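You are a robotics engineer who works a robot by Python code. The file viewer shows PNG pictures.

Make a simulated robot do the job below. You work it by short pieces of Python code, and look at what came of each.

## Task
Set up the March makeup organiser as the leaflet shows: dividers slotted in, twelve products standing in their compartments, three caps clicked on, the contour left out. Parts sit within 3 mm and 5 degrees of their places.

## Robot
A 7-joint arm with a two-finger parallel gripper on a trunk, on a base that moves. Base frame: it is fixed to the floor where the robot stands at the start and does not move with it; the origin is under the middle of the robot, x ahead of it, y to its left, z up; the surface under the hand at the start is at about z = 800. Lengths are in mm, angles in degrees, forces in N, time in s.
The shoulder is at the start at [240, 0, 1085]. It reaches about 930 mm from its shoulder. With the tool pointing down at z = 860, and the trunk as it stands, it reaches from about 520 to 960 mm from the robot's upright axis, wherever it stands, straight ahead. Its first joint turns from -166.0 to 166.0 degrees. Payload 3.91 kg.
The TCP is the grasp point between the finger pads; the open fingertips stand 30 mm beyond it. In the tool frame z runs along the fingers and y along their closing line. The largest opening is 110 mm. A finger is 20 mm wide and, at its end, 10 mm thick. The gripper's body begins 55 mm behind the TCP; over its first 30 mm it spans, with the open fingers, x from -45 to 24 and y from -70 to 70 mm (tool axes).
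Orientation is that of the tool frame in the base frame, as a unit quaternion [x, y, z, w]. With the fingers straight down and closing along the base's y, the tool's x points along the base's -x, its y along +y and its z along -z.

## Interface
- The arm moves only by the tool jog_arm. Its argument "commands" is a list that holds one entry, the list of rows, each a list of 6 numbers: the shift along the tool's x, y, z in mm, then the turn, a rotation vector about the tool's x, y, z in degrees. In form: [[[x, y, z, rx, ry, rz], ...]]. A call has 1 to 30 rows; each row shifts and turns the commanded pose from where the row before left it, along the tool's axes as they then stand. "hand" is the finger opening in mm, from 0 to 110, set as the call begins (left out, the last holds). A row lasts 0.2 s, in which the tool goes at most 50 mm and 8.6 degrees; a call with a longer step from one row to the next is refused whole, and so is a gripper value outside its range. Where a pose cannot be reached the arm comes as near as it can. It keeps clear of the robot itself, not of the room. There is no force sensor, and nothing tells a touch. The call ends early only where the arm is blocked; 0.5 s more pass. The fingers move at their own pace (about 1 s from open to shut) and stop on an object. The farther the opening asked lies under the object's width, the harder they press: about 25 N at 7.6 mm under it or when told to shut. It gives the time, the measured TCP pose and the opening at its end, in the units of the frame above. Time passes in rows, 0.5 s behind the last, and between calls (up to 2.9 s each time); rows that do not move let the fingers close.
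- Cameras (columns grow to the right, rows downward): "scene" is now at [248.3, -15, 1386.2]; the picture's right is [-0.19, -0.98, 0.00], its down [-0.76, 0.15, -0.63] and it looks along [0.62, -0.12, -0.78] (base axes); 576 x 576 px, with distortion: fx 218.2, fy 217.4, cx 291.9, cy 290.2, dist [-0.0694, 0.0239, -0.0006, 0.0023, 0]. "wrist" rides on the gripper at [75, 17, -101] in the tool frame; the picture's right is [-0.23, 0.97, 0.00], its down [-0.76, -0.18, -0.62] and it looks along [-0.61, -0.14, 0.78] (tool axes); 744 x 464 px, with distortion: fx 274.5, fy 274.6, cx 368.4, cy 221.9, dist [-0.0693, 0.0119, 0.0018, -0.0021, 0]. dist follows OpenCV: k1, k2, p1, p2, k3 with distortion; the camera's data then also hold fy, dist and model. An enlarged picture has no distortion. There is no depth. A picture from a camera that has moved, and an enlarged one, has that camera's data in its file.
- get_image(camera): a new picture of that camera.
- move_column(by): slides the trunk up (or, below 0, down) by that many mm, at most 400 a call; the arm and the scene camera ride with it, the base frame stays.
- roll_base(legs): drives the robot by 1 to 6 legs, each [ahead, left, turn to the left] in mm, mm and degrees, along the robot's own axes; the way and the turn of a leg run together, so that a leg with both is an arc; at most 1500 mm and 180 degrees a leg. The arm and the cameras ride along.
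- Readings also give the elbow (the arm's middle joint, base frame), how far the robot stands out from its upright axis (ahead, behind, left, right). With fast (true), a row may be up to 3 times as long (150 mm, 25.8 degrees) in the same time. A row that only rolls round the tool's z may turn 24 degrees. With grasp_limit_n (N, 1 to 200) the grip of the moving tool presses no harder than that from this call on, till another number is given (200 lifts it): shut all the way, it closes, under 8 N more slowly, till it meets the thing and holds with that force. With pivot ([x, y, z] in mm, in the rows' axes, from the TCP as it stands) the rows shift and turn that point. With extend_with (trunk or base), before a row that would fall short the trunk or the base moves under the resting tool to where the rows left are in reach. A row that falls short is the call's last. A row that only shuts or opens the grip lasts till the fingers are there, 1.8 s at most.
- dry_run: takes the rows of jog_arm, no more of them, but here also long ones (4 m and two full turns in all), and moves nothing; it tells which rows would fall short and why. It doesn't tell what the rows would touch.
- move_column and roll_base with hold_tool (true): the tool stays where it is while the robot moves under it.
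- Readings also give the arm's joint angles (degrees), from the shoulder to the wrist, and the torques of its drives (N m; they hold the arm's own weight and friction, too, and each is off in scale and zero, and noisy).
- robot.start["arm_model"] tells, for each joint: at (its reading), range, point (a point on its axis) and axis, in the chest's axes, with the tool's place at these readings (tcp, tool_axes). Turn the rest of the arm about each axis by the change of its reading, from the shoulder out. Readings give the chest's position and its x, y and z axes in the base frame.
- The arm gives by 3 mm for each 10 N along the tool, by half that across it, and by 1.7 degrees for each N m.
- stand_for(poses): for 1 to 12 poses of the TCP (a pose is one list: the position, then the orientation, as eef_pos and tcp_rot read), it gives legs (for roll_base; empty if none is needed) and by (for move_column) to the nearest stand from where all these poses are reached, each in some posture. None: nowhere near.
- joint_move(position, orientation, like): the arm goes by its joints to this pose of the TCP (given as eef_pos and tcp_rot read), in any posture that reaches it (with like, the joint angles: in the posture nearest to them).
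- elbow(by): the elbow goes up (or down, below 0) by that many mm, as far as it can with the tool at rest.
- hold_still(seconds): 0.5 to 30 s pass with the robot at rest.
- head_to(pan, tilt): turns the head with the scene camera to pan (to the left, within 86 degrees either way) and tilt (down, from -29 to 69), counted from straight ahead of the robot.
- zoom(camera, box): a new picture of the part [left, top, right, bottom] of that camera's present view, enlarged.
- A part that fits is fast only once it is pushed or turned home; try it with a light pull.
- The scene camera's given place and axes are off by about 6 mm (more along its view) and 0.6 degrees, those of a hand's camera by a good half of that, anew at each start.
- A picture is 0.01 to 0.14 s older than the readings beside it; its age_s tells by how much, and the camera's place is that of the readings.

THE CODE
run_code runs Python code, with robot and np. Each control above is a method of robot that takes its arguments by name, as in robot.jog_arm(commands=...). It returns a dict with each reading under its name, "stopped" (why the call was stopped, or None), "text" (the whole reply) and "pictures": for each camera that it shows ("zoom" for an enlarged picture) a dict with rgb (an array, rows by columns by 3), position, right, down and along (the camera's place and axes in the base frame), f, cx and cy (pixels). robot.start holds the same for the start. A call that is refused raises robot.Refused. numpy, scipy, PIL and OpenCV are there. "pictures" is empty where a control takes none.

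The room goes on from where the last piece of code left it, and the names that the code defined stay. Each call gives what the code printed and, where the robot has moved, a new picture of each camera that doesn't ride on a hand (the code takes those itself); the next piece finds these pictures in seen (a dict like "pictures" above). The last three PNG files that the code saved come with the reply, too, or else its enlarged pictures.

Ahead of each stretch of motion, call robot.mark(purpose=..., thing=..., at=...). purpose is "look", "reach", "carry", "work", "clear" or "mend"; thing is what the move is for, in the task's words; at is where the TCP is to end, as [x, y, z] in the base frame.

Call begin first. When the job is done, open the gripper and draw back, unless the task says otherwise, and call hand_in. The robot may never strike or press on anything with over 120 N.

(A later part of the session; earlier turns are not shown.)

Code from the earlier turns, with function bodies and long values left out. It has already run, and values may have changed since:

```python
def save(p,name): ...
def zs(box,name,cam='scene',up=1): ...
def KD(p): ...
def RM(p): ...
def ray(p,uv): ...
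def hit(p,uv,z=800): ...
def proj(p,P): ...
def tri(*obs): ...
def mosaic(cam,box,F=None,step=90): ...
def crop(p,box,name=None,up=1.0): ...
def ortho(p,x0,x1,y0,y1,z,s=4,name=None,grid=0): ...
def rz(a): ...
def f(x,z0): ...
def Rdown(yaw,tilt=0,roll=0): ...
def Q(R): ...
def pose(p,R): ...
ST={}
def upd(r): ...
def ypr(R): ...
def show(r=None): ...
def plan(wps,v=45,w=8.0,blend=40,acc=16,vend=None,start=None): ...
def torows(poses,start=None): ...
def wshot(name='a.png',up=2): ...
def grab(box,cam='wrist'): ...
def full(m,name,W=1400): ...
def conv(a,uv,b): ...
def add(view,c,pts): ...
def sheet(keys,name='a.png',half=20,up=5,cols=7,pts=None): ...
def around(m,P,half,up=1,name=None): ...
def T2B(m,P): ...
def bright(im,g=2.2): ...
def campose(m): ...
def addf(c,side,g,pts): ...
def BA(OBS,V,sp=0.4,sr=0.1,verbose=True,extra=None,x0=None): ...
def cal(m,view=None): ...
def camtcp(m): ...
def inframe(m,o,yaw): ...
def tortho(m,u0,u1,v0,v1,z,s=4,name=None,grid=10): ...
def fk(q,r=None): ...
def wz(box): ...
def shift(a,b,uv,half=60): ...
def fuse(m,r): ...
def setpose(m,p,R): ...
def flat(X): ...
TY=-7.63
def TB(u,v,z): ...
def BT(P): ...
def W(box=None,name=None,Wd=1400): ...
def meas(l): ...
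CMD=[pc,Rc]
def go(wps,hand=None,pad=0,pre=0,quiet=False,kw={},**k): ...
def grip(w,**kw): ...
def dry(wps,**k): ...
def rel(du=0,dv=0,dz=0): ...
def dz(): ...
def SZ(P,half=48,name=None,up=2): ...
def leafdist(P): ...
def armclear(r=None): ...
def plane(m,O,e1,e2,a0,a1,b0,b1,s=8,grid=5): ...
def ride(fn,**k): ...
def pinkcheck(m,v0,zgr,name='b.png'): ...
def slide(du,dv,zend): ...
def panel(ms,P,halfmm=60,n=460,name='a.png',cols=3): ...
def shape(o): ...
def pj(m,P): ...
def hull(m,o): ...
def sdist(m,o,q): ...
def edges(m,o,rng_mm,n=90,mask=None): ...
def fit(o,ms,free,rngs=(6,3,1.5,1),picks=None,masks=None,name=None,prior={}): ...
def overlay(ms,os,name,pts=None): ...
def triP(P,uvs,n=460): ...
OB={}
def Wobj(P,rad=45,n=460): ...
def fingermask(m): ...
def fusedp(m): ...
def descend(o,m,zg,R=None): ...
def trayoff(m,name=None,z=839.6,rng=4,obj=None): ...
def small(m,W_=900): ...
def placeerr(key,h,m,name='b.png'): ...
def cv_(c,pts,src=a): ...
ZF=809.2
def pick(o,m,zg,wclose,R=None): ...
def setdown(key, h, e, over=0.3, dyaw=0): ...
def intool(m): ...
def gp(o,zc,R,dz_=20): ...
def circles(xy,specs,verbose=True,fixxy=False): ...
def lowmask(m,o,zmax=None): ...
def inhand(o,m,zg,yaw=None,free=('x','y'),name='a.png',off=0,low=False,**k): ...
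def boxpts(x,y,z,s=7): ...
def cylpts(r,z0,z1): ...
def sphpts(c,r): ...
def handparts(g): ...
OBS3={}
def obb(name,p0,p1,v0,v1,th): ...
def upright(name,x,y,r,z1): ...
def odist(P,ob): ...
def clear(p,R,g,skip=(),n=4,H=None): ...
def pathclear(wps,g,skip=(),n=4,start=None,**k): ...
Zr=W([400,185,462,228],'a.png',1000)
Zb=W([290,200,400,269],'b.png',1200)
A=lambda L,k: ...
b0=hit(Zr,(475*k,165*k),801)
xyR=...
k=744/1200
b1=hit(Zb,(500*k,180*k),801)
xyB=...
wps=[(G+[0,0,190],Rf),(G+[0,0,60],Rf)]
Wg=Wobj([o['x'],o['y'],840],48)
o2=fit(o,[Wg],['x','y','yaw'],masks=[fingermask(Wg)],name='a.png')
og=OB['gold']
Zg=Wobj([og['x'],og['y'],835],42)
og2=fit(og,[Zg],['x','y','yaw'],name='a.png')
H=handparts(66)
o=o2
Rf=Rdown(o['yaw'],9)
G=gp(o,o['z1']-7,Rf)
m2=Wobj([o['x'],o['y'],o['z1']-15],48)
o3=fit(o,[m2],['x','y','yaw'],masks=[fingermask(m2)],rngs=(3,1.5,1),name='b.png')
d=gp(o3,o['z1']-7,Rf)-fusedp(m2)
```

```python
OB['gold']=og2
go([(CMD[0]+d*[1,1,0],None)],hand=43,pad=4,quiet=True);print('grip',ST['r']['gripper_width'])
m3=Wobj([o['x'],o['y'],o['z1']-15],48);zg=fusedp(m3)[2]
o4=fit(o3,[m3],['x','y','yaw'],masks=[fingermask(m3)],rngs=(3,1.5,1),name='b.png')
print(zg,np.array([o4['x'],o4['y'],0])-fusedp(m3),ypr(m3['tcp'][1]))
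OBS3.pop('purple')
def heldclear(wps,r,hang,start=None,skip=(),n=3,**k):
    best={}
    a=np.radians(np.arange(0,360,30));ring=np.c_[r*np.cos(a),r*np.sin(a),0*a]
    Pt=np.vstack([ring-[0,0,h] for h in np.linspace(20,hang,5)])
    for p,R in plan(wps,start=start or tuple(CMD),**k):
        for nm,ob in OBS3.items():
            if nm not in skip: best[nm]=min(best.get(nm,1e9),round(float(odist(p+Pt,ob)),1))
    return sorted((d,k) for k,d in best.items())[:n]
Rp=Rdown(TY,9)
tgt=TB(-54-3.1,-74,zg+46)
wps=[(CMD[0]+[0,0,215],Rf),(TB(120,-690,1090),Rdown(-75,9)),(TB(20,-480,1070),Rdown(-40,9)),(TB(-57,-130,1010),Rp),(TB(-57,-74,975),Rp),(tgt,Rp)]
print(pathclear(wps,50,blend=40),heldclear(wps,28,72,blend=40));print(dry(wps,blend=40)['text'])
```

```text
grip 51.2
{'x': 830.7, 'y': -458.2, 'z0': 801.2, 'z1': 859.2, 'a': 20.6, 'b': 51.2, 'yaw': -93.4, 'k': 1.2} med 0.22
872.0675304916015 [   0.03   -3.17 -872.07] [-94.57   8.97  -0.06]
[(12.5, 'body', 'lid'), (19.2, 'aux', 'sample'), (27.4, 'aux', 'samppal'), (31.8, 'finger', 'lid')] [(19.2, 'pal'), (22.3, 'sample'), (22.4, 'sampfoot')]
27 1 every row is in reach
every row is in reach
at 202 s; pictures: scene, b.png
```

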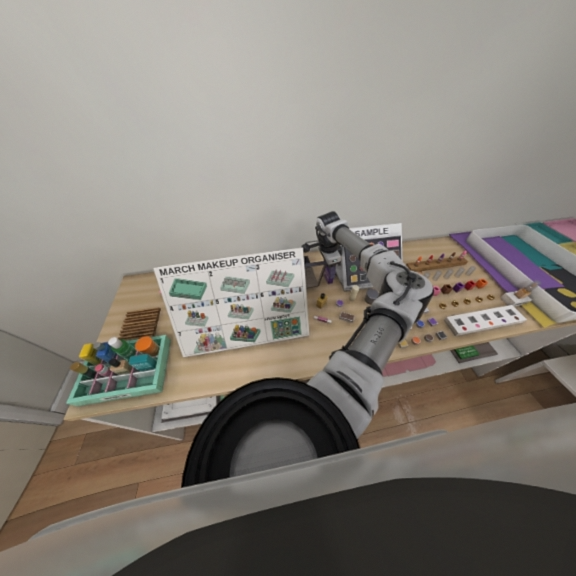

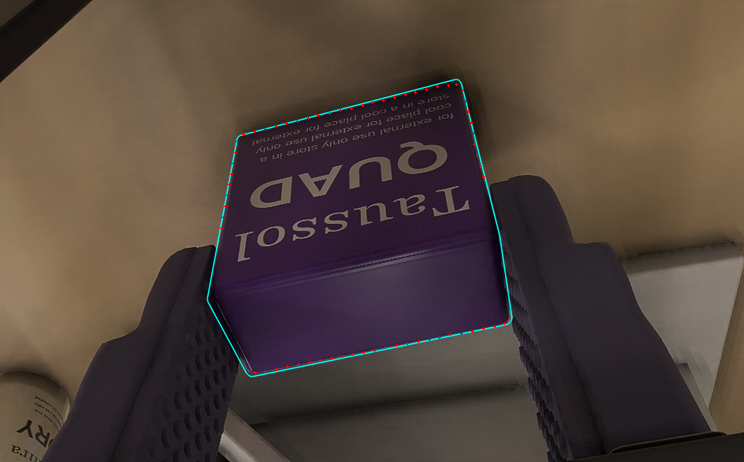

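```python
robot.mark(purpose='carry',thing='purple QUAD box',at=[float(x) for x in TB(-57,-74,zg+8)])
go(wps,blend=40,vend=9)
Wc=W([200,0,560,260]);h=inhand(o3,Wc,zg,yaw=TY+0.4,free=('x','y','yaw'),off=20);e=placeerr('purple',h,Wc);print(ypr(Wc['tcp'][1]),armclear())
```

```text
28 rows; err(tray axes) [-0.52 -0.53 -0.67] uvz [-57.62 -74.53 917.4 ]
t 208.1 p [601.7 233.5 917.4] ypr [-7.72  8.84  0.14] grip 51.2 stop None 
  q [-2.5, 96.3, -100.9, 115.5, -96.9, 81.7, -61.3] elbow [654.2, -104.8, 1199.0] base [59.3, -75.7, -7.9] chest [196.2, -93.1, 1165.2] 
  tq [-1.6, 17.22, 8.44, -1.31, -0.64, -0.04, 0.15]
{'x': 605.5, 'y': 233.5, 'z0': np.float64(846.9), 'z1': np.float64(904.9), 'a': 20.6, 'b': 51.2, 'yaw': -7.1, 'k': 1.2} med 0.16
tray off -0.5 0.85 thing [-53.81 -74.01] tcp [-57.15 -74.27 917.75] correction [-0.69  0.86]
[-7.78  8.98  0.03] {'upper': np.float64(188.66858723365092), 'elbow': np.float64(186.22600664524927), 'fore': np.float64(186.22600664524927), 'hand': np.float64(152.30045380508773)}
at 208 s; pictures: scene, a.png, b.png
```

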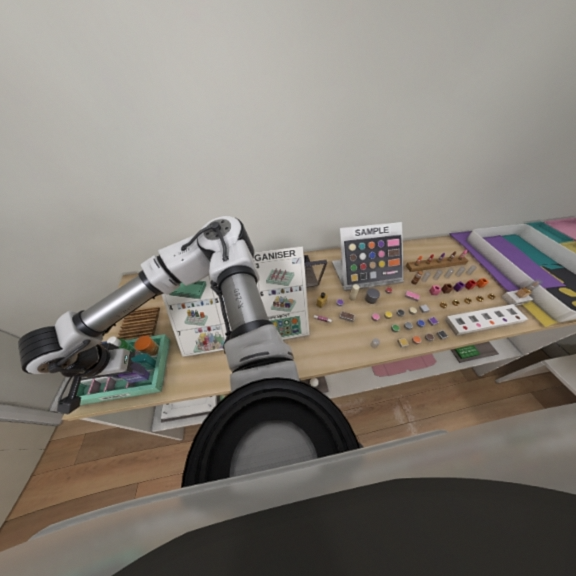

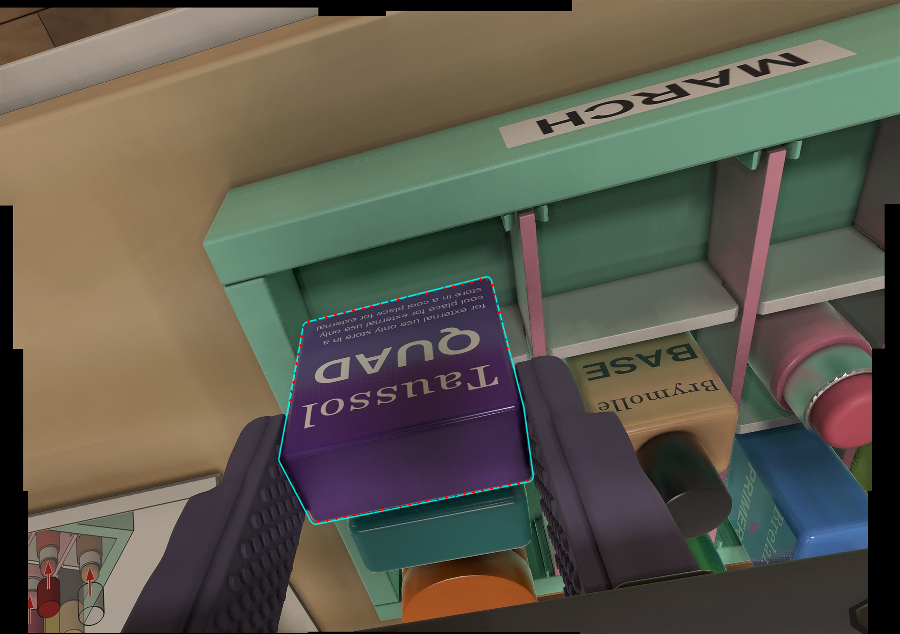

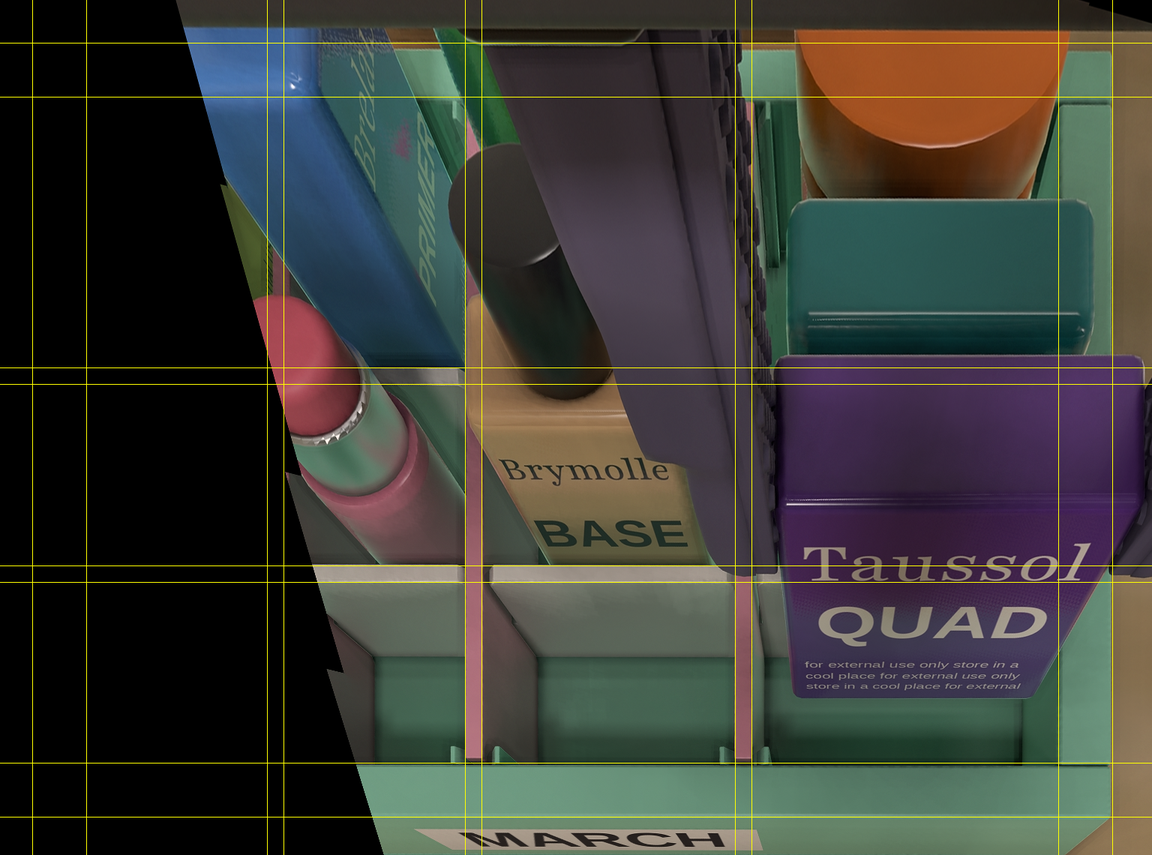

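```python
m=setdown('purple',h,e*0.9,dyaw=-0.4);full(m,'a.png',1100)
# plan the gold bottle's grasp meanwhile
og=OB['gold'];print(og,BT([og['x'],og['y'],0]))
for yaw in (og['yaw'],og['yaw']-180,og['yaw']-90,og['yaw']+90):
  for t in (0,10,20,30):
    Rg=Rdown(yaw,t);Gg=gp(og,og['z1']-4,Rg,26)
    g=52 if abs((yaw-og['yaw'])%180)<1 else 38
    print(round(yaw),t,Gg.round(0),clear(Gg,Rg,g,('gold',),3), 'up',min(clear(Gg+[0,0,z],Rg,g,('gold',),1)[0] for z in (30,60,90,120)))
```

```text
6 rows; err(tray axes) [ 0.67 -0.32  1.04] uvz [-57.04 -73.55 880.8 ]
t 209.4 p [602.4 234.4 880.8] ypr [-8.3   8.96  0.19] grip 51.2 stop None 
  q [-3.6, 93.6, -104.9, 114.2, -100.9, 79.3, -60.0] elbow [654.4, -100.1, 1180.3] base [59.3, -75.7, -7.9] chest [196.0, -93.1, 1165.3] 
  tq [-1.29, 16.46, 7.73, -0.61, -0.6, -0.23, 0.18]
tray -0.7 0.85 tcp-in-tray [-56.33 -74.14 880.89] dz 1.0440831609591896 rise over grasp 8.826216982720439
{'x': 719.2601570826043, 'y': -379.69188590169034, 'z0': 801.2, 'z1': 842.8777393233455, 'a': 23.082684519235105, 'b': 38.46504757387314, 'yaw': 32.136949702608604, 'k': 2, 'top': 859} [ 140.32 -666.69    0.  ]
32 0 [ 719. -380.  865.] [(-4.8, 'aux', 'lid'), (-4.6, 'ring', 'lid'), (1.7, 'body', 'lid')] up (-5.4, 'aux', 'lid')
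32 10 [ 715. -382.  864.] [(6.3, 'aux', 'lid'), (11.5, 'ring', 'lid'), (21.1, 'body', 'lid')] up (0.7, 'aux', 'lid')
32 20 [ 712. -384.  863.] [(21.7, 'aux', 'lid'), (29.3, 'body', 'leaflet'), (29.8, 'ring', 'lid')] up (13.6, 'aux', 'lid')
32 30 [ 708. -387.  861.] [(34.5, 'aux', 'lid'), (38.6, 'body', 'leaflet'), (41.1, 'body', 'cream')] up (13.4, 'finger', 'lid')
-148 0 [ 719. -380.  865.] [(-5.1, 'cam', 'lid'), (-4.4, 'ring', 'lid'), (1.7, 'body', 'lid')] up (-1.1, 'body', 'lid')
-148 10 [ 723. -377.  864.] [(-5.2, 'body', 'lid'), (-4.0, 'ring', 'lid'), (-2.6, 'wrist', 'leaflet')] up (-5.5, 'body', 'lid')
-148 20 [ 727. -375.  863.] [(-5.5, 'body', 'lid'), (-5.2, 'ring', 'lid'), (-2.4, 'wrist', 'leaflet')] up (-5.5, 'body', 'lid')
-148 30 [ 730. -373.  861.] [(-5.4, 'body', 'lid'), (-4.6, 'ring', 'lid'), (-4.2, 'finger', 'lid')] up (-5.4, 'body', 'lid')
-58 0 [ 719. -380.  865.] [(-5.4, 'body', 'lid'), (-4.5, 'ring', 'lid'), (-3.1, 'cam', 'leaflet')] up (-5.5, 'body', 'lid')
-58 10 [ 717. -376.  864.] [(-5.4, 'body', 'lid'), (-3.4, 'cam', 'leaflet'), (3.2, 'wrist', 'leaflet')] up (-5.5, 'body', 'lid')
-58 20 [ 715. -372.  863.] [(-3.5, 'cam', 'leaflet'), (-2.1, 'ring', 'leaflet'), (2.4, 'body', 'lid')] up (-4.6, 'body', 'lid')
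-58 30 [ 712. -369.  861.] [(-3.5, 'ring', 'leaflet'), (-3.4, 'cam', 'leaflet'), (1.2, 'body', 'leaflet')] up (-3.4, 'ring', 'leaflet')
122 0 [ 719. -380.  865.] [(-5.4, 'body', 'lid'), (-4.5, 'ring', 'lid'), (13.8, 'finger', 'lid')] up (-5.5, 'body', 'lid')
122 10 [ 722. -384.  864.] [(-5.5, 'body', 'lid'), (-4.8, 'ring', 'lid'), (6.2, 'finger', 'lid')] up (-5.3, 'body', 'lid')
122 20 [ 724. -387.  863.] [(-5.4, 'body', 'lid'), (-5.0, 'ring', 'lid'), (-0.3, 'finger', 'lid')] up (-5.5, 'finger', 'lid')
122 30 [ 726. -391.  861.] [(-5.7, 'cam', 'samppal'), (-5.5, 'body', 'lid'), (-3.6, 'ring', 'lid')] up (-5.5, 'finger', 'lid')
at 209 s; pictures: scene, a.png
```

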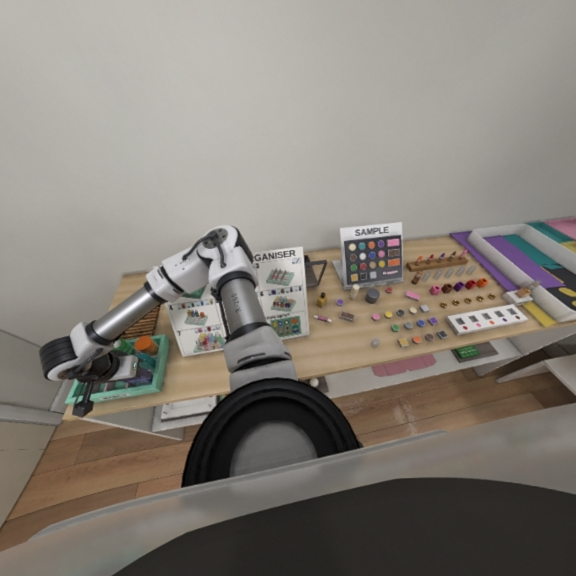

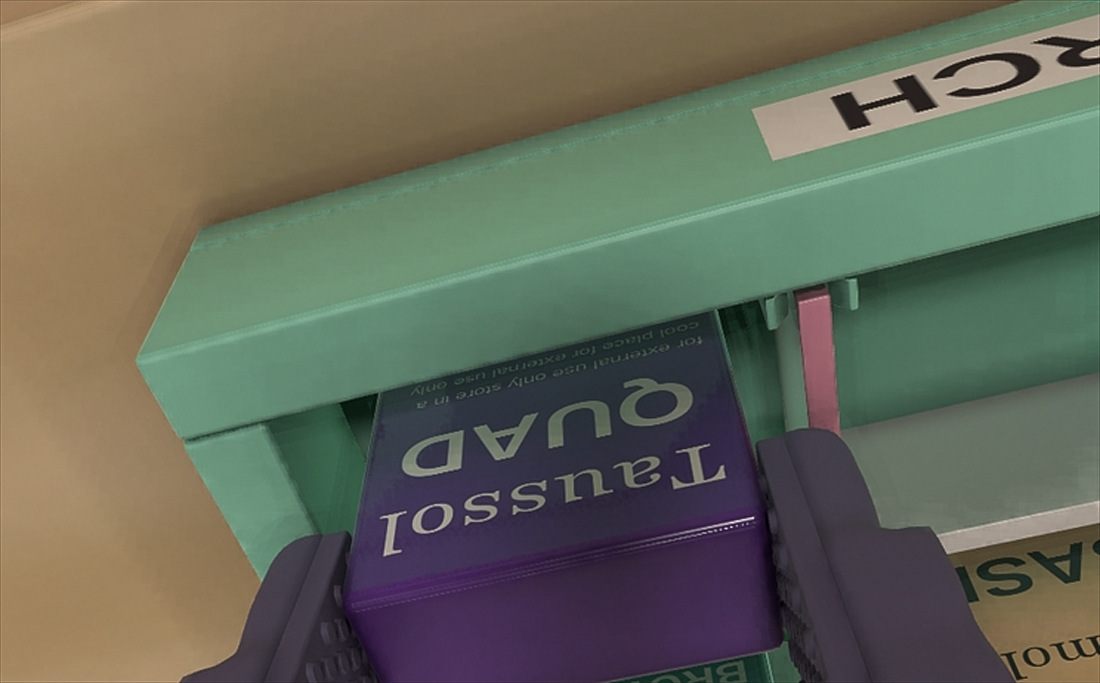

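```python
gc=fit(dict(x=og['x'],y=og['y'],z0=og['z1'],z1=859,r=9),[Zg],['r','z1'],name='a.png',rngs=(3,1.5,1))
res=[]
for yaw in (-30,-20,-10,0):
  for t in (15,20,25,30):
    Rg=Rdown(yaw,t);Gg=gp(og,og['z1']+1.5+10*np.sin(np.radians(t)),Rg,30)
    c=clear(Gg,Rg,32,('gold',),2);c2=min(clear(Gg-s*Rg[:,2],Rg,32,('gold',),1)[0] for s in (30,60,90,120))
    print(yaw,t,Gg.round(0),c,c2)
print(robot.start['arm_model'])
```

```text
{'x': 719.3, 'y': -379.7, 'z0': 842.9, 'z1': 861.4, 'r': 7.7} med 0.09
-30 15 [ 713. -376.  876.] [(-2.9, 'body', 'leaflet'), (16.0, 'aux', 'lid')] (-2.7, 'body', 'leaflet')
-30 20 [ 710. -375.  876.] [(-2.0, 'body', 'leaflet'), (16.2, 'ring', 'leaflet')] (-3.5, 'body', 'leaflet')
-30 25 [ 708. -373.  876.] [(-2.8, 'body', 'leaflet'), (13.8, 'ring', 'leaflet')] (-2.9, 'body', 'leaflet')
-30 30 [ 706. -372.  875.] [(-3.1, 'body', 'leaflet'), (13.3, 'ring', 'leaflet')] (-3.4, 'body', 'leaflet')
-20 15 [ 712. -377.  876.] [(0.8, 'body', 'leaflet'), (19.4, 'aux', 'lid')] (0.9, 'body', 'leaflet')
-20 20 [ 710. -376.  876.] [(-0.3, 'body', 'leaflet'), (23.9, 'ring', 'leaflet')] (0.3, 'body', 'leaflet')
-20 25 [ 707. -375.  876.] [(-1.3, 'body', 'leaflet'), (23.8, 'ring', 'leaflet')] (1.0, 'body', 'leaflet')
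-20 30 [ 705. -375.  875.] [(-2.4, 'body', 'leaflet'), (25.5, 'ring', 'leaflet')] (0.5, 'body', 'leaflet')
-10 15 [ 712. -378.  876.] [(8.7, 'body', 'leaflet'), (23.3, 'aux', 'lid')] (9.1, 'body', 'leaflet')
-10 20 [ 709. -378.  876.] [(8.5, 'body', 'leaflet'), (30.9, 'aux', 'lid')] (9.2, 'body', 'leaflet')
-10 25 [ 707. -377.  876.] [(8.3, 'body', 'leaflet'), (33.9, 'ring', 'leaflet')] (9.1, 'body', 'leaflet')
-10 30 [ 704. -377.  875.] [(8.1, 'body', 'leaflet'), (36.9, 'ring', 'leaflet')] (9.2, 'body', 'leaflet')
0 15 [ 711. -380.  876.] [(12.5, 'body', 'leaflet'), (22.7, 'aux', 'lid')] (12.6, 'body', 'leaflet')
0 20 [ 709. -380.  876.] [(13.5, 'body', 'leaflet'), (30.1, 'aux', 'lid')] (13.5, 'body', 'leaflet')
0 25 [ 707. -380.  876.] [(14.2, 'body', 'leaflet'), (37.7, 'aux', 'lid')] (15.0, 'body', 'leaflet')
0 30 [ 704. -380.  875.] [(15.0, 'body', 'leaflet'), (45.6, 'aux', 'lid')] (18.8, 'body', 'leaflet')
{'at': [94.31, 99.41, -59.86, 125.78, -63.63, 107.85, -141.77], 'range': [[-164.0, 164.0], [-66.0, 124.0], [-147.0, 147.0], [2.0, 147.0], [-164.0, 164.0], [-115.0, 115.0], [-172.0, 172.0]], 'point': [[100.0, 0.0, 100.0], [100.0, 0.0, 0.0], [92.0, -106.2, 17.7], [104.0, -353.6, 76.4], [205.9, -313.5, 126.5], [389.0, -169.4, 201.5], [389.0, -169.3, 131.5]], 'axis': [[0.0, 0.0, -1.0], [-0.9972, 0.0751, 0.0], [-0.0741, -0.9837, 0.1636], [-0.49, 0.1788, 0.8532], [0.748, 0.5889, 0.3062], [-0.6187, 0.7856, 0.0006], [-0.0006, 0.0003, -1.0]], 'slides': [False, False, False, False, False, False, False], 'tcp': [388.9, -169.3, -3.5], 'tool_axes': [[-1.0, 0.0, 0.0006], [0.0, 1.0, 0.0003], [-0.0006, 0.0003, -1.0]]}
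at 209 s; pictures: a.png
```

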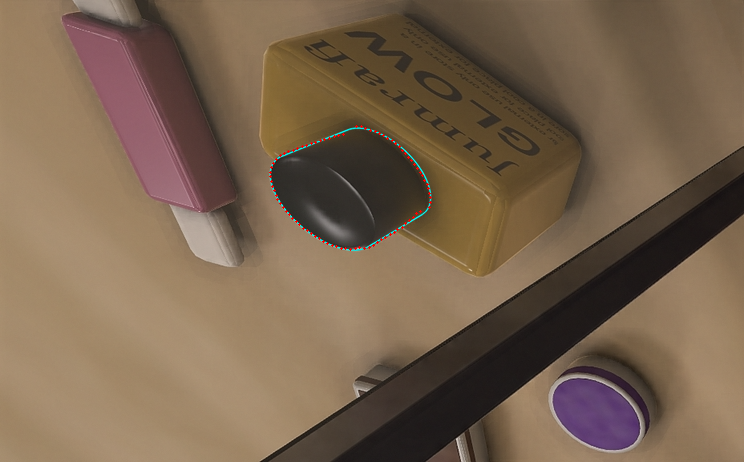

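```python
OB['goldcap']=gc
def goldway(yaw,t):
    Rg=Rdown(yaw,t);Gg=gp(og,og['z1']+2+10*np.sin(np.radians(t)),Rg,30)
    return Rg,Gg,[(CMD[0]+[0,0,70],None),(TB(-40,-200,985),Rdown(TY,12)),(TB(30,-640,975),Rdown(yaw,t)),(Gg-50*Rg[:,2],Rg),(Gg,Rg)]
for yaw,t in [(0,20),(10,20),(20,20),(32,20)]:
    Rg,Gg,wps=goldway(yaw,t);print(yaw,t,pathclear(wps,32,('gold',),3,blend=40));dry(wps,blend=40)
```

```text
0 20 [(13.4, 'body', 'leaflet'), (29.9, 'aux', 'lid'), (32.8, 'finger', 'leaflet')]
21 1 would fall short: row 10, 11, 12, 13, 14, 15 (row 10: joint 4 at its end (1 is at the shoulder); short by 39.0 mm and 1.0 degrees; another posture of the arm reaches the last pose; with extend_with the robot looks for a place from which the rows are in reach)
10 20 [(17.3, 'body', 'leaflet'), (26.4, 'aux', 'lid'), (33.9, 'finger', 'leaflet')]
21 1 would fall short: row 10, 11, 12, 13, 14, 15, 16 (row 10: joint 4 at its end (1 is at the shoulder); short by 44.0 mm and 2.0 degrees; another posture of the arm reaches the last pose; with extend_with the robot looks for a place from which the rows are in reach)
20 20 [(21.5, 'body', 'leaflet'), (22.5, 'aux', 'lid'), (34.0, 'ring', 'lid')]
21 1 would fall short: row 10, 11, 12, 13, 14, 15, 16 (row 10: joint 4 at its end (1 is at the shoulder); short by 45.0 mm and 3.0 degrees; another posture of the arm reaches the last pose; with extend_with the robot looks for a place from which the rows are in reach)
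32 20 [(19.3, 'aux', 'lid'), (30.0, 'body', 'leaflet'), (30.0, 'ring', 'lid')]
21 1 would fall short: row 9, 10, 11, 12, 13, 14, 15, 16 (row 9: joint 4 at its end (1 is at the shoulder); short by 7.0 mm and 1.0 degrees; another posture of the arm reaches the last pose; with extend_with the robot looks for a place from which the rows are in reach)
at 209 s; pictures: scene
```

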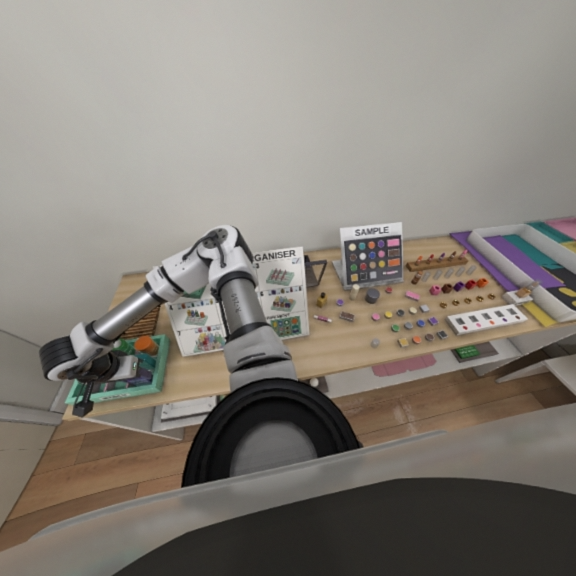

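```python
def goldway(yaw,t):
    Rg=Rdown(yaw,t);Gg=gp(og,og['z1']+2+10*np.sin(np.radians(t)),Rg,30)
    return Rg,Gg,[(CMD[0]+[0,0,75],None),(TB(15,-250,975),Rdown(TY,3)),(TB(35,-520,965),Rdown(TY,3)),(TB(85,-665,950),Rdown(yaw*0.7,t*0.8)),(Gg-45*Rg[:,2],Rg),(Gg,Rg)]
for yaw,t in [(0,20),(10,20),(20,20),(32,22)]:
    Rg,Gg,wps=goldway(yaw,t);print(yaw,t,pathclear(wps,32,('gold',),3,blend=40));dry(wps,blend=40)
```

```text
0 20 [(11.6, 'finger', 'leaflet'), (13.4, 'body', 'leaflet'), (29.9, 'aux', 'lid')]
20 1 every row is in reach
10 20 [(12.2, 'finger', 'leaflet'), (17.3, 'body', 'leaflet'), (26.4, 'aux', 'lid')]
20 1 every row is in reach
20 20 [(12.7, 'finger', 'leaflet'), (21.5, 'body', 'leaflet'), (22.5, 'aux', 'lid')]
20 1 would fall short: row 17, 18 (row 17: joint 7 at its end (1 is at the shoulder); short by 16.0 mm and 3.0 degrees; another posture of the arm reaches the last pose; with extend_with the robot looks for a place from which the rows are in reach)
32 22 [(8.5, 'finger', 'leaflet'), (21.6, 'aux', 'lid'), (32.0, 'body', 'leaflet')]
21 1 would fall short: row 17, 18, 19 (row 17: joint 7 at its end (1 is at the shoulder); short by 16.0 mm and 4.0 degrees; another posture of the arm reaches the last pose; with extend_with the robot looks for a place from which the rows are in reach)
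at 209 s; pictures: scene
```

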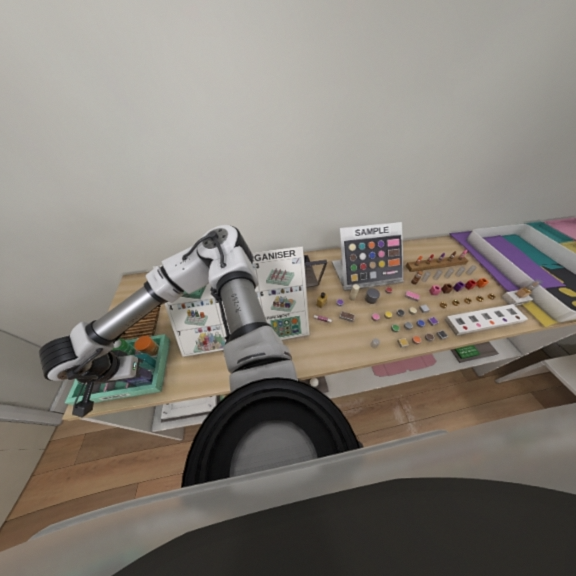

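```python
yaw,t=5,20
Rg=Rdown(yaw,t);Gg=gp(og,og['z1']+2+10*np.sin(np.radians(t)),Rg,30)
wps=[(CMD[0]+[0,0,75],None),(TB(15,-250,975),Rdown(TY,3)),(TB(25,-580,970),Rdown(TY,3)),(TB(70,-680,955),Rdown(yaw*0.7,t*0.7)),(Gg-45*Rg[:,2],Rg)]
pc=pathclear(wps,60,('gold',),3,blend=40);print(pc);r=dry(wps+[(Gg,Rg)],blend=40)
if pc[0][0]>12 and 'every row' in r['text']:
    robot.mark(purpose='clear',thing='purple QUAD box',at=[float(x) for x in CMD[0]+[0,0,75]])
    grip(60)
    Wr=W([200,0,560,260]);hp=fit(dict(h,x=TB(-54,-74,0)[0],y=TB(-54,-74,0)[1],z0=ZF,z1=ZF+58),[small(Wr)],['x','y','yaw'],masks=[lambda a:fingermask(small(Wr))(a)],name='b.png') if False else None
    full(Wr,'b.png',1000)
    robot.mark(purpose='reach',thing='gold GLOW bottle',at=[float(x) for x in Gg])
    go(wps,blend=40,vend=10)
    Wg=Wobj([og['x'],og['y'],835],42)
    og2=fit(og,[Wg],['x','y','yaw'],masks=[fingermask(Wg)],name='a.png');gc2=fit(gc,[Wg],['x','y'],masks=[fingermask(Wg)],name='c.png');print(armclear())
```

```text
[(20.1, 'body', 'leaflet'), (29.1, 'finger', 'leaflet'), (35.4, 'aux', 'lid')]
21 1 every row is in reach
grip 60.0 t 210.4 uvz [-57.12 -73.76 880.4 ] d [ 0.6  -0.53  0.64] None
21 rows; err(tray axes) [-2.32  0.73 -0.37] uvz [ 112.96 -671.57  918.4 ]
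t 215.7 p [ 691.5 -380.9  918.4] ypr [ 4.64 20.17  0.11] grip 60.0 stop None 
  q [91.5, 86.8, -97.2, 117.1, -101.1, 65.6, -165.2] elbow [270.7, -467.3, 1145.0] base [59.3, -75.7, -7.9] chest [194.2, -94.3, 1169.6] 
  tq [-1.4, 17.37, 8.76, -0.1, -0.44, -0.47, 0.1]
{'x': 717.0, 'y': -380.0, 'z0': 801.2, 'z1': 842.9, 'a': 23.1, 'b': 38.5, 'yaw': 32.2, 'k': 2, 'top': 859} med 0.07
{'x': 717.4, 'y': -380.1, 'z0': 842.9, 'z1': 861.4, 'r': 7.7} med 0.16
{'upper': np.float64(468.8929451141337), 'elbow': np.float64(392.4874947272859), 'fore': np.float64(168.03573259774984), 'hand': np.float64(83.86848555762863)}
at 216 s; pictures: scene, b.png, a.png, c.png
```

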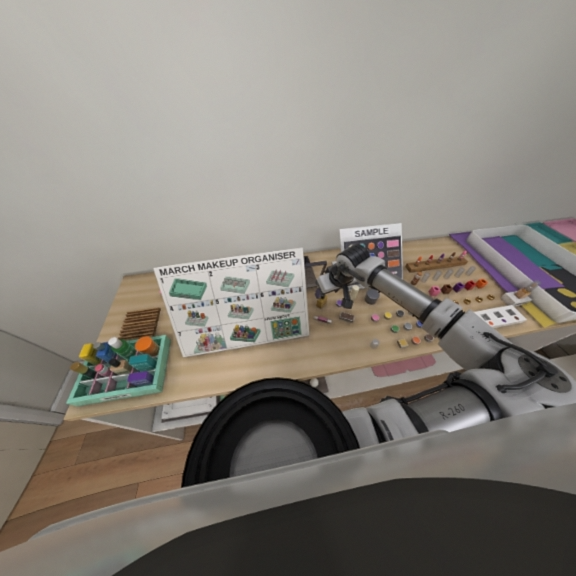

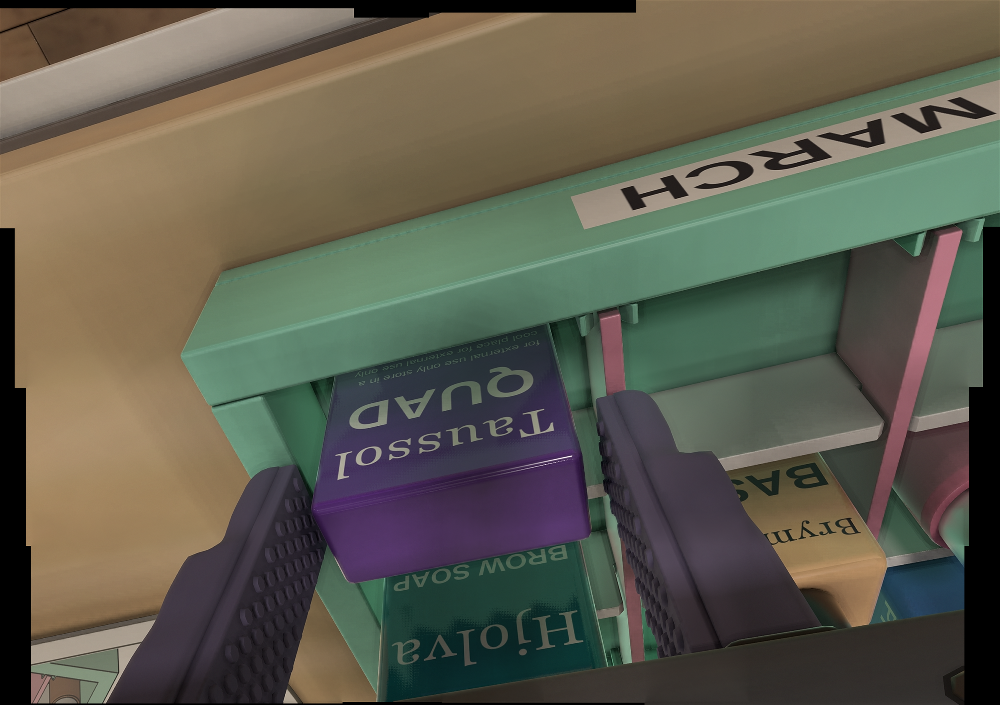

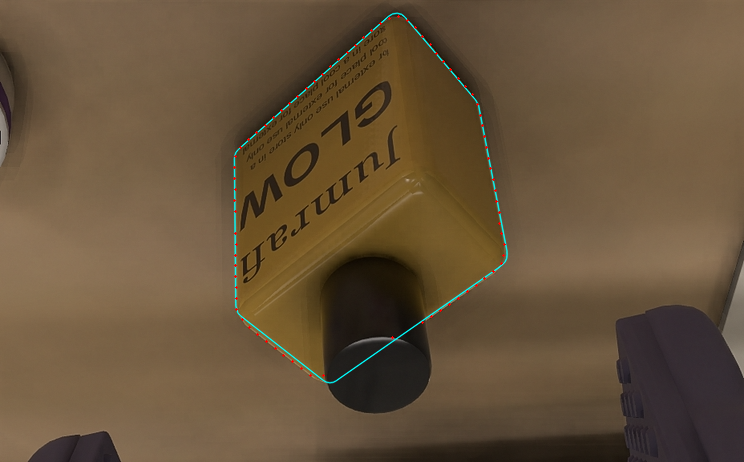

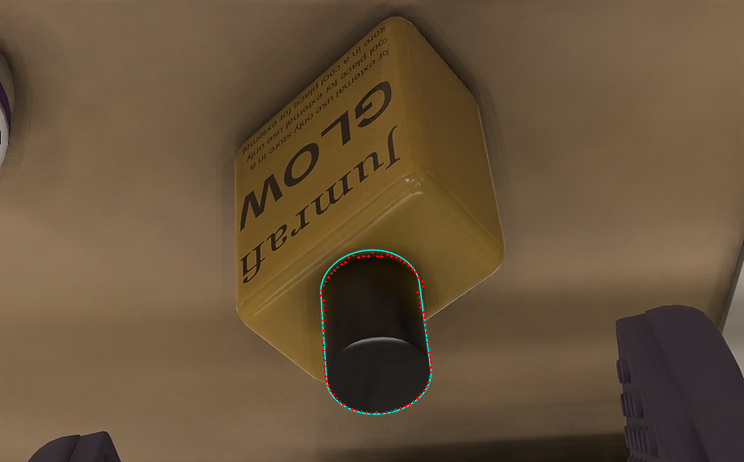

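```python
og=og2;gc=dict(gc2,x=(gc2['x']+og['x'])/2,y=(gc2['y']+og['y'])/2)
Gg=gp(gc,854.0,Rg,24);d=Gg-fusedp(Wg)
go([(CMD[0]+d,Rg)],hand=27,v=22,acc=10,vend=6)
m2=Wobj([og['x'],og['y'],840],40)
o3=fit(og,[m2],['x','y','yaw'],masks=[fingermask(m2)],rngs=(3,1.5,1),name='a.png')
c3=fit(gc,[m2],['x','y'],masks=[fingermask(m2)],rngs=(2,1),name='b.png')
d=gp(o3,854.0,Rg,24)-fusedp(m2);print('left',d,ypr(m2['tcp'][1]))
```

```text
5 rows; err(tray axes) [-1.09 -1.82  0.01] uvz [ 131.57 -671.1   877.  ]
t 217.2 p [ 710.  -382.9  877. ] ypr [ 4.74 20.18  0.21] grip 26.9 stop None 
  q [88.2, 83.9, -101.2, 113.0, -105.1, 62.7, -165.0] elbow [290.9, -470.0, 1125.2] base [59.3, -75.7, -7.9] chest [194.1, -94.4, 1169.6] 
  tq [-1.12, 17.58, 8.99, -0.33, -0.33, -0.41, 0.19]
{'x': 717.6, 'y': -381.3, 'z0': 801.2, 'z1': 842.9, 'a': 23.1, 'b': 38.5, 'yaw': 32.3, 'k': 2, 'top': 859} med 0.07
{'x': 718.1, 'y': -381.4, 'z0': 842.9, 'z1': 861.4, 'r': 7.7} med 0.14
left [-0.61  0.08 -0.46] [ 4.75 20.19  0.11]
at 217 s; pictures: scene, a.png, b.png
```

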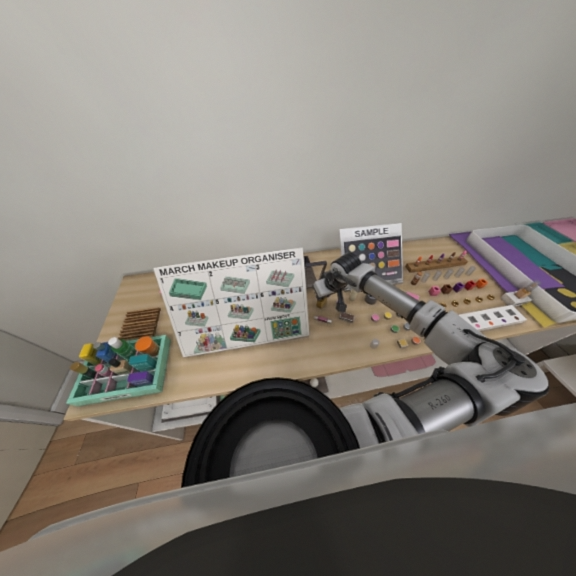

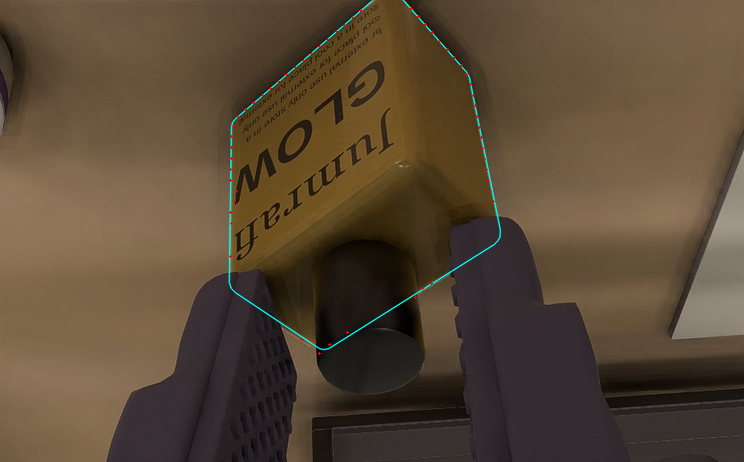

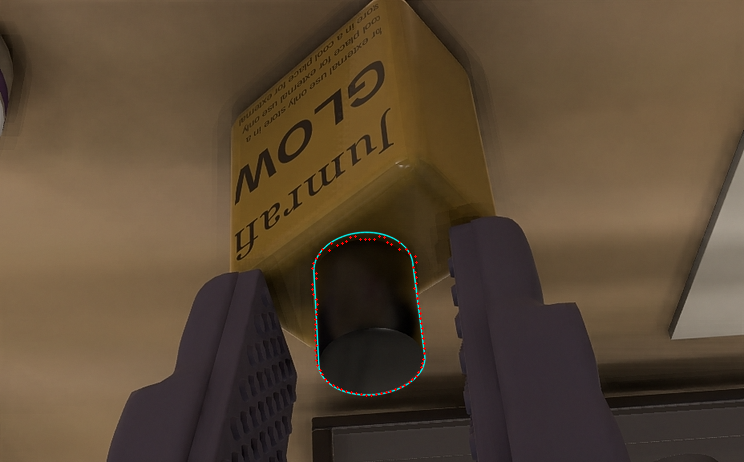

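```python
grip(7.5)
m3=Wobj([og['x'],og['y'],840],44);zg=fusedp(m3)[2]
o3=fit(o3,[m3],['x','y','yaw'],masks=[fingermask(m3)],rngs=(3,1.5,1),name='a.png')
dy=o3['yaw']-ypr(m3['tcp'][1])[0];print(zg,dy)
OBS3.pop('gold',None)
Rp=Rdown(TY-dy,20);offv=rz(TY-dy-ypr(m3['tcp'][1])[0])@((np.array([o3['x'],o3['y'],0])-fusedp(m3))*[1,1,0])
tgt=TB(-54,-8,zg+46)-offv;print(BT(tgt))
wps=[(CMD[0]+[0,0,14],None),(rel(-45,-10,110),None),(TB(60,-620,1030),Rdown(-15,20)),(TB(55,-400,1035),Rp),(tgt+[0,0,85]+rz(TY)@np.array([0,-40,0]),Rp),(tgt+[0,0,45],Rp),(tgt,Rp)]
print(pathclear(wps,16,blend=40),heldclear(wps,30,77,blend=40));r=dry(wps,blend=40)
```

```text
grip 15.2 t 217.9 uvz [ 131.53 -671.61  877.  ] d [-1.12 -2.33  0.01] None
{'x': 717.8, 'y': -381.7, 'z0': 801.2, 'z1': 842.9, 'a': 23.1, 'b': 38.5, 'yaw': 32.2, 'k': 2, 'top': 859} med 0.05
877.0298602353412 27.441961412626007
[-61.03  -4.58 923.03]
[(15.4, 'body', 'leaflet'), (23.5, 'aux', 'lid'), (38.7, 'ring', 'lid'), (41.0, 'finger', 'leaflet')] [(11.8, 'leaflet'), (43.5, 'lid'), (73.8, 'pal')]
24 1 every row is in reach
at 218 s; pictures: scene, a.png
```

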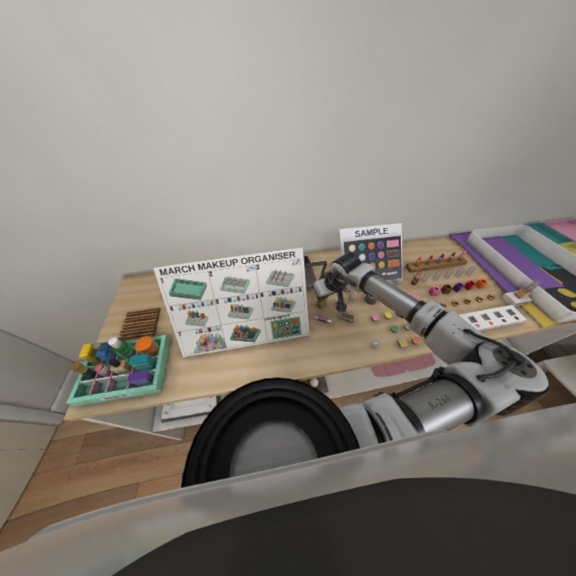

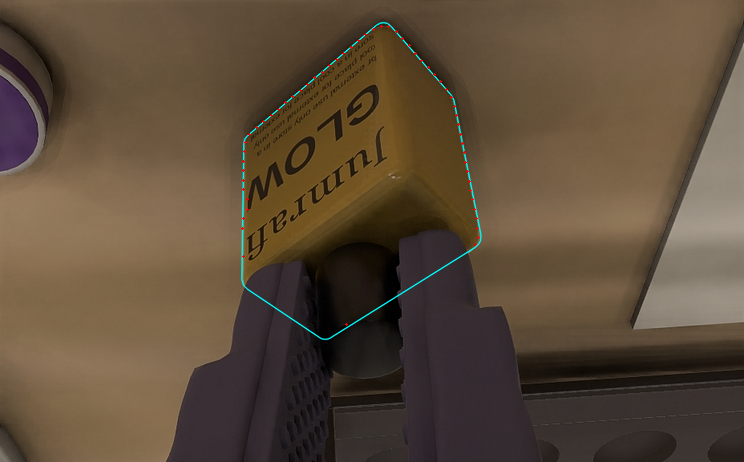

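```python
wps=[(CMD[0]+[0,0,14],None),(rel(-50,-12,115),None),(TB(55,-620,1050),Rdown(-15,20)),(TB(52,-400,1055),Rp),(tgt+[0,0,90]+rz(TY)@np.array([0,-40,0]),Rp),(tgt+[0,0,45],Rp),(tgt,Rp)]
print(pathclear(wps,16,blend=40),heldclear(wps,30,77,blend=40));r=dry(wps,blend=40)
if 'every row' in r['text']:
    robot.mark(purpose='carry',thing='gold GLOW bottle',at=[float(x) for x in tgt-[0,0,38]])
    go(wps,blend=40,vend=9)
    Wc=W([200,0,560,260]);h=inhand(o3,Wc,zg,yaw=TY,free=('x','y','yaw'),off=23);e=placeerr('gold',h,Wc);print(ypr(Wc['tcp'][1]),armclear())
```

```text
[(15.4, 'body', 'leaflet'), (23.5, 'aux', 'lid'), (38.8, 'ring', 'lid'), (44.4, 'body', 'lid')] [(25.3, 'leaflet'), (43.5, 'lid'), (73.8, 'pal')]
24 1 every row is in reach
25 rows; err(tray axes) [-0.33  0.17  0.77] uvz [-61.36  -4.41 923.8 ]
t 223.3 p [607.3 303.5 923.8] ypr [-35.22  19.92   0.04] grip 15.2 stop None 
  q [-20.5, 99.1, -105.3, 99.4, -94.6, 90.1, -33.4] elbow [634.2, 7.9, 1214.3] base [59.3, -75.7, -7.9] chest [195.8, -93.8, 1167.6] 
  tq [-1.61, 20.16, 8.89, -1.91, -0.62, 0.19, 0.23]
{'x': 614.3, 'y': 299.2, 'z0': np.float64(848.3), 'z1': np.float64(890.0), 'a': 23.1, 'b': 38.5, 'yaw': -8.0, 'k': 2, 'top': 859} med 0.06
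tray off -1.05 1.0 thing [-53.85  -7.78] tcp [-60.74  -4.56 924.12] correction [-1.2   0.78]
[-35.22  19.98   0.08] {'upper': np.float64(224.10124818496115), 'elbow': np.float64(220.9607478873605), 'fore': np.float64(220.9607478873605), 'hand': np.float64(206.61764458909445)}
at 223 s; pictures: scene, a.png, b.png
```

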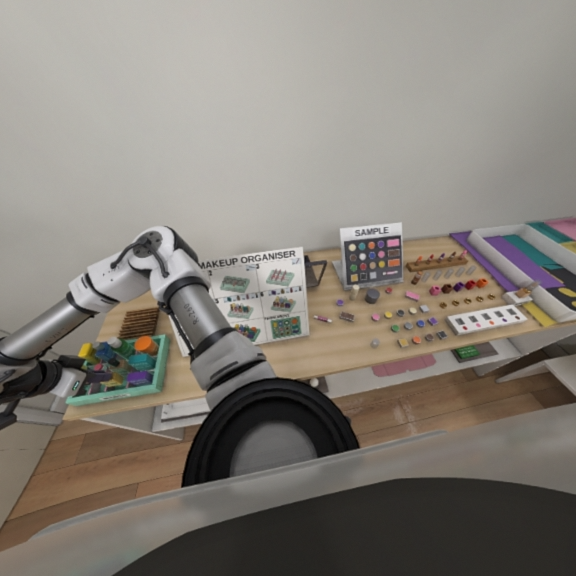

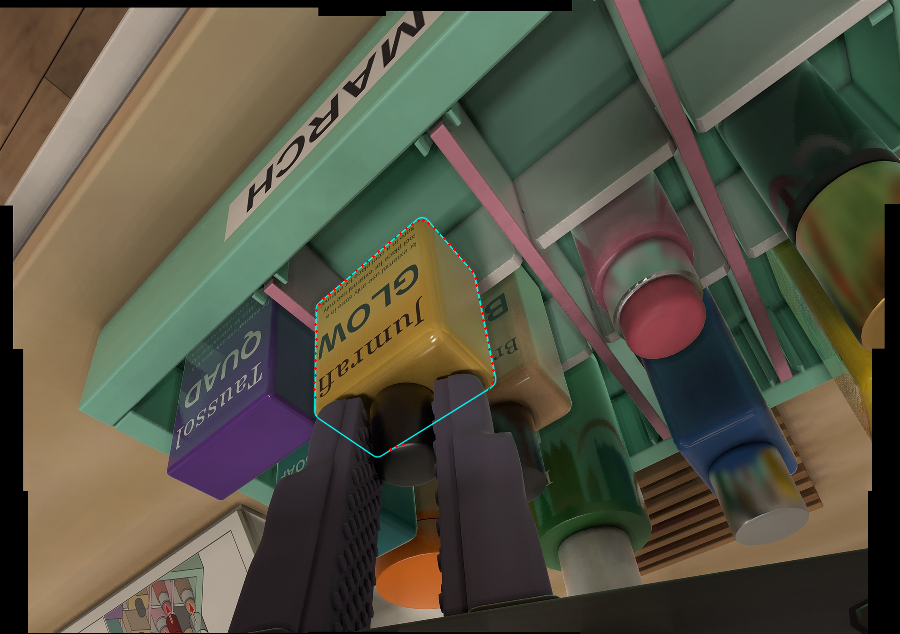

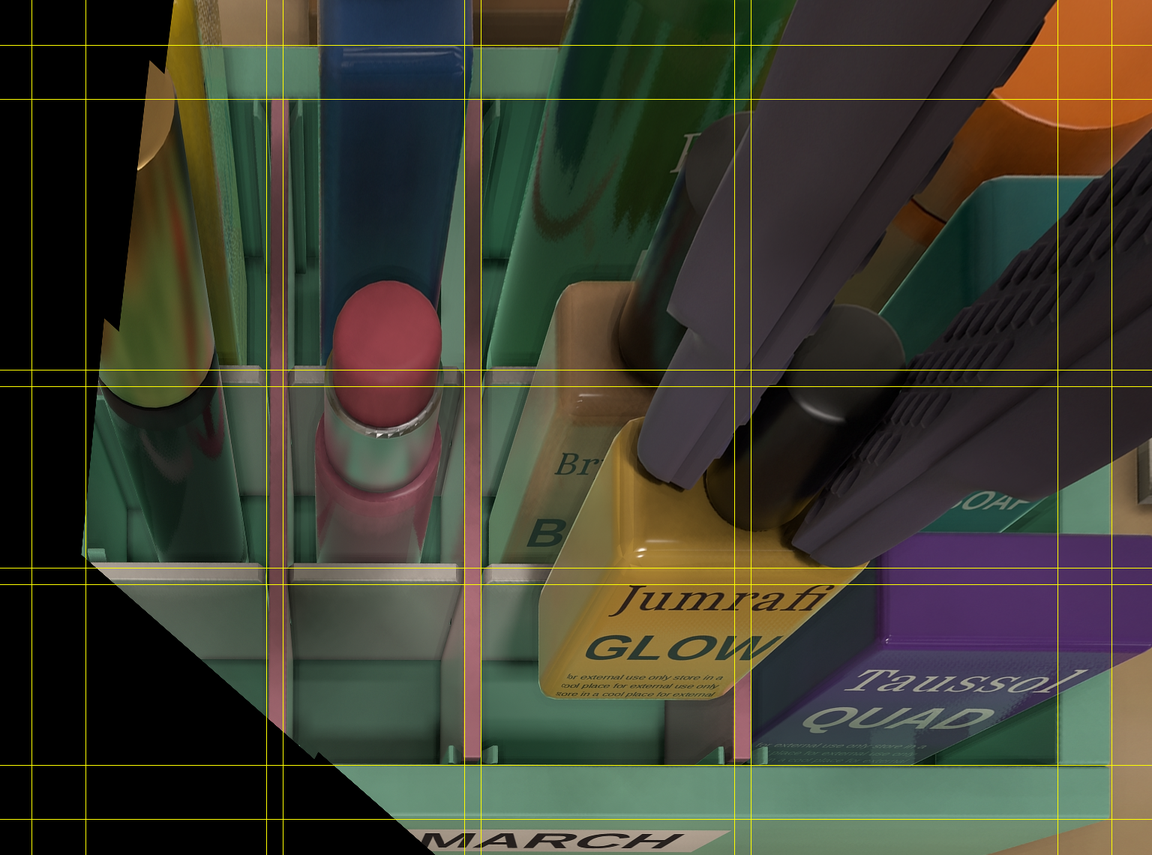

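```python
m=setdown('gold',h,e*0.9,dyaw=0.3);full(m,'a.png',1000)
h2=inhand(o3,m,zg,yaw=TY,free=('x','y','yaw'),off=23,name='b.png');print(BT([h2['x'],h2['y'],0]))
```

```text
6 rows; err(tray axes) [-0.21 -0.15  1.28] uvz [-62.32  -4.03 885.3 ]
t 224.7 p [606.4 304.  885.3] ypr [-35.22  19.92   0.04] grip 15.2 stop None 
  q [-21.7, 96.0, -108.4, 98.0, -97.6, 87.6, -32.4] elbow [635.3, 13.1, 1191.2] base [59.3, -75.7, -7.9] chest [195.8, -93.8, 1167.6] 
  tq [-0.87, 21.22, 8.48, -1.65, -0.67, 0.12, 0.16]
tray -1.2 0.3 tcp-in-tray [-60.55  -4.45 885.34] dz 1.2768850630316138 rise over grasp 8.310436585592583
{'x': 613.2, 'y': 299.6, 'z0': np.float64(809.5), 'z1': np.float64(851.2), 'a': 23.1, 'b': 38.5, 'yaw': -7.4, 'k': 2, 'top': 859} med 0.04
[-54.95  -7.51   0.  ]
at 225 s; pictures: scene, a.png, b.png
```

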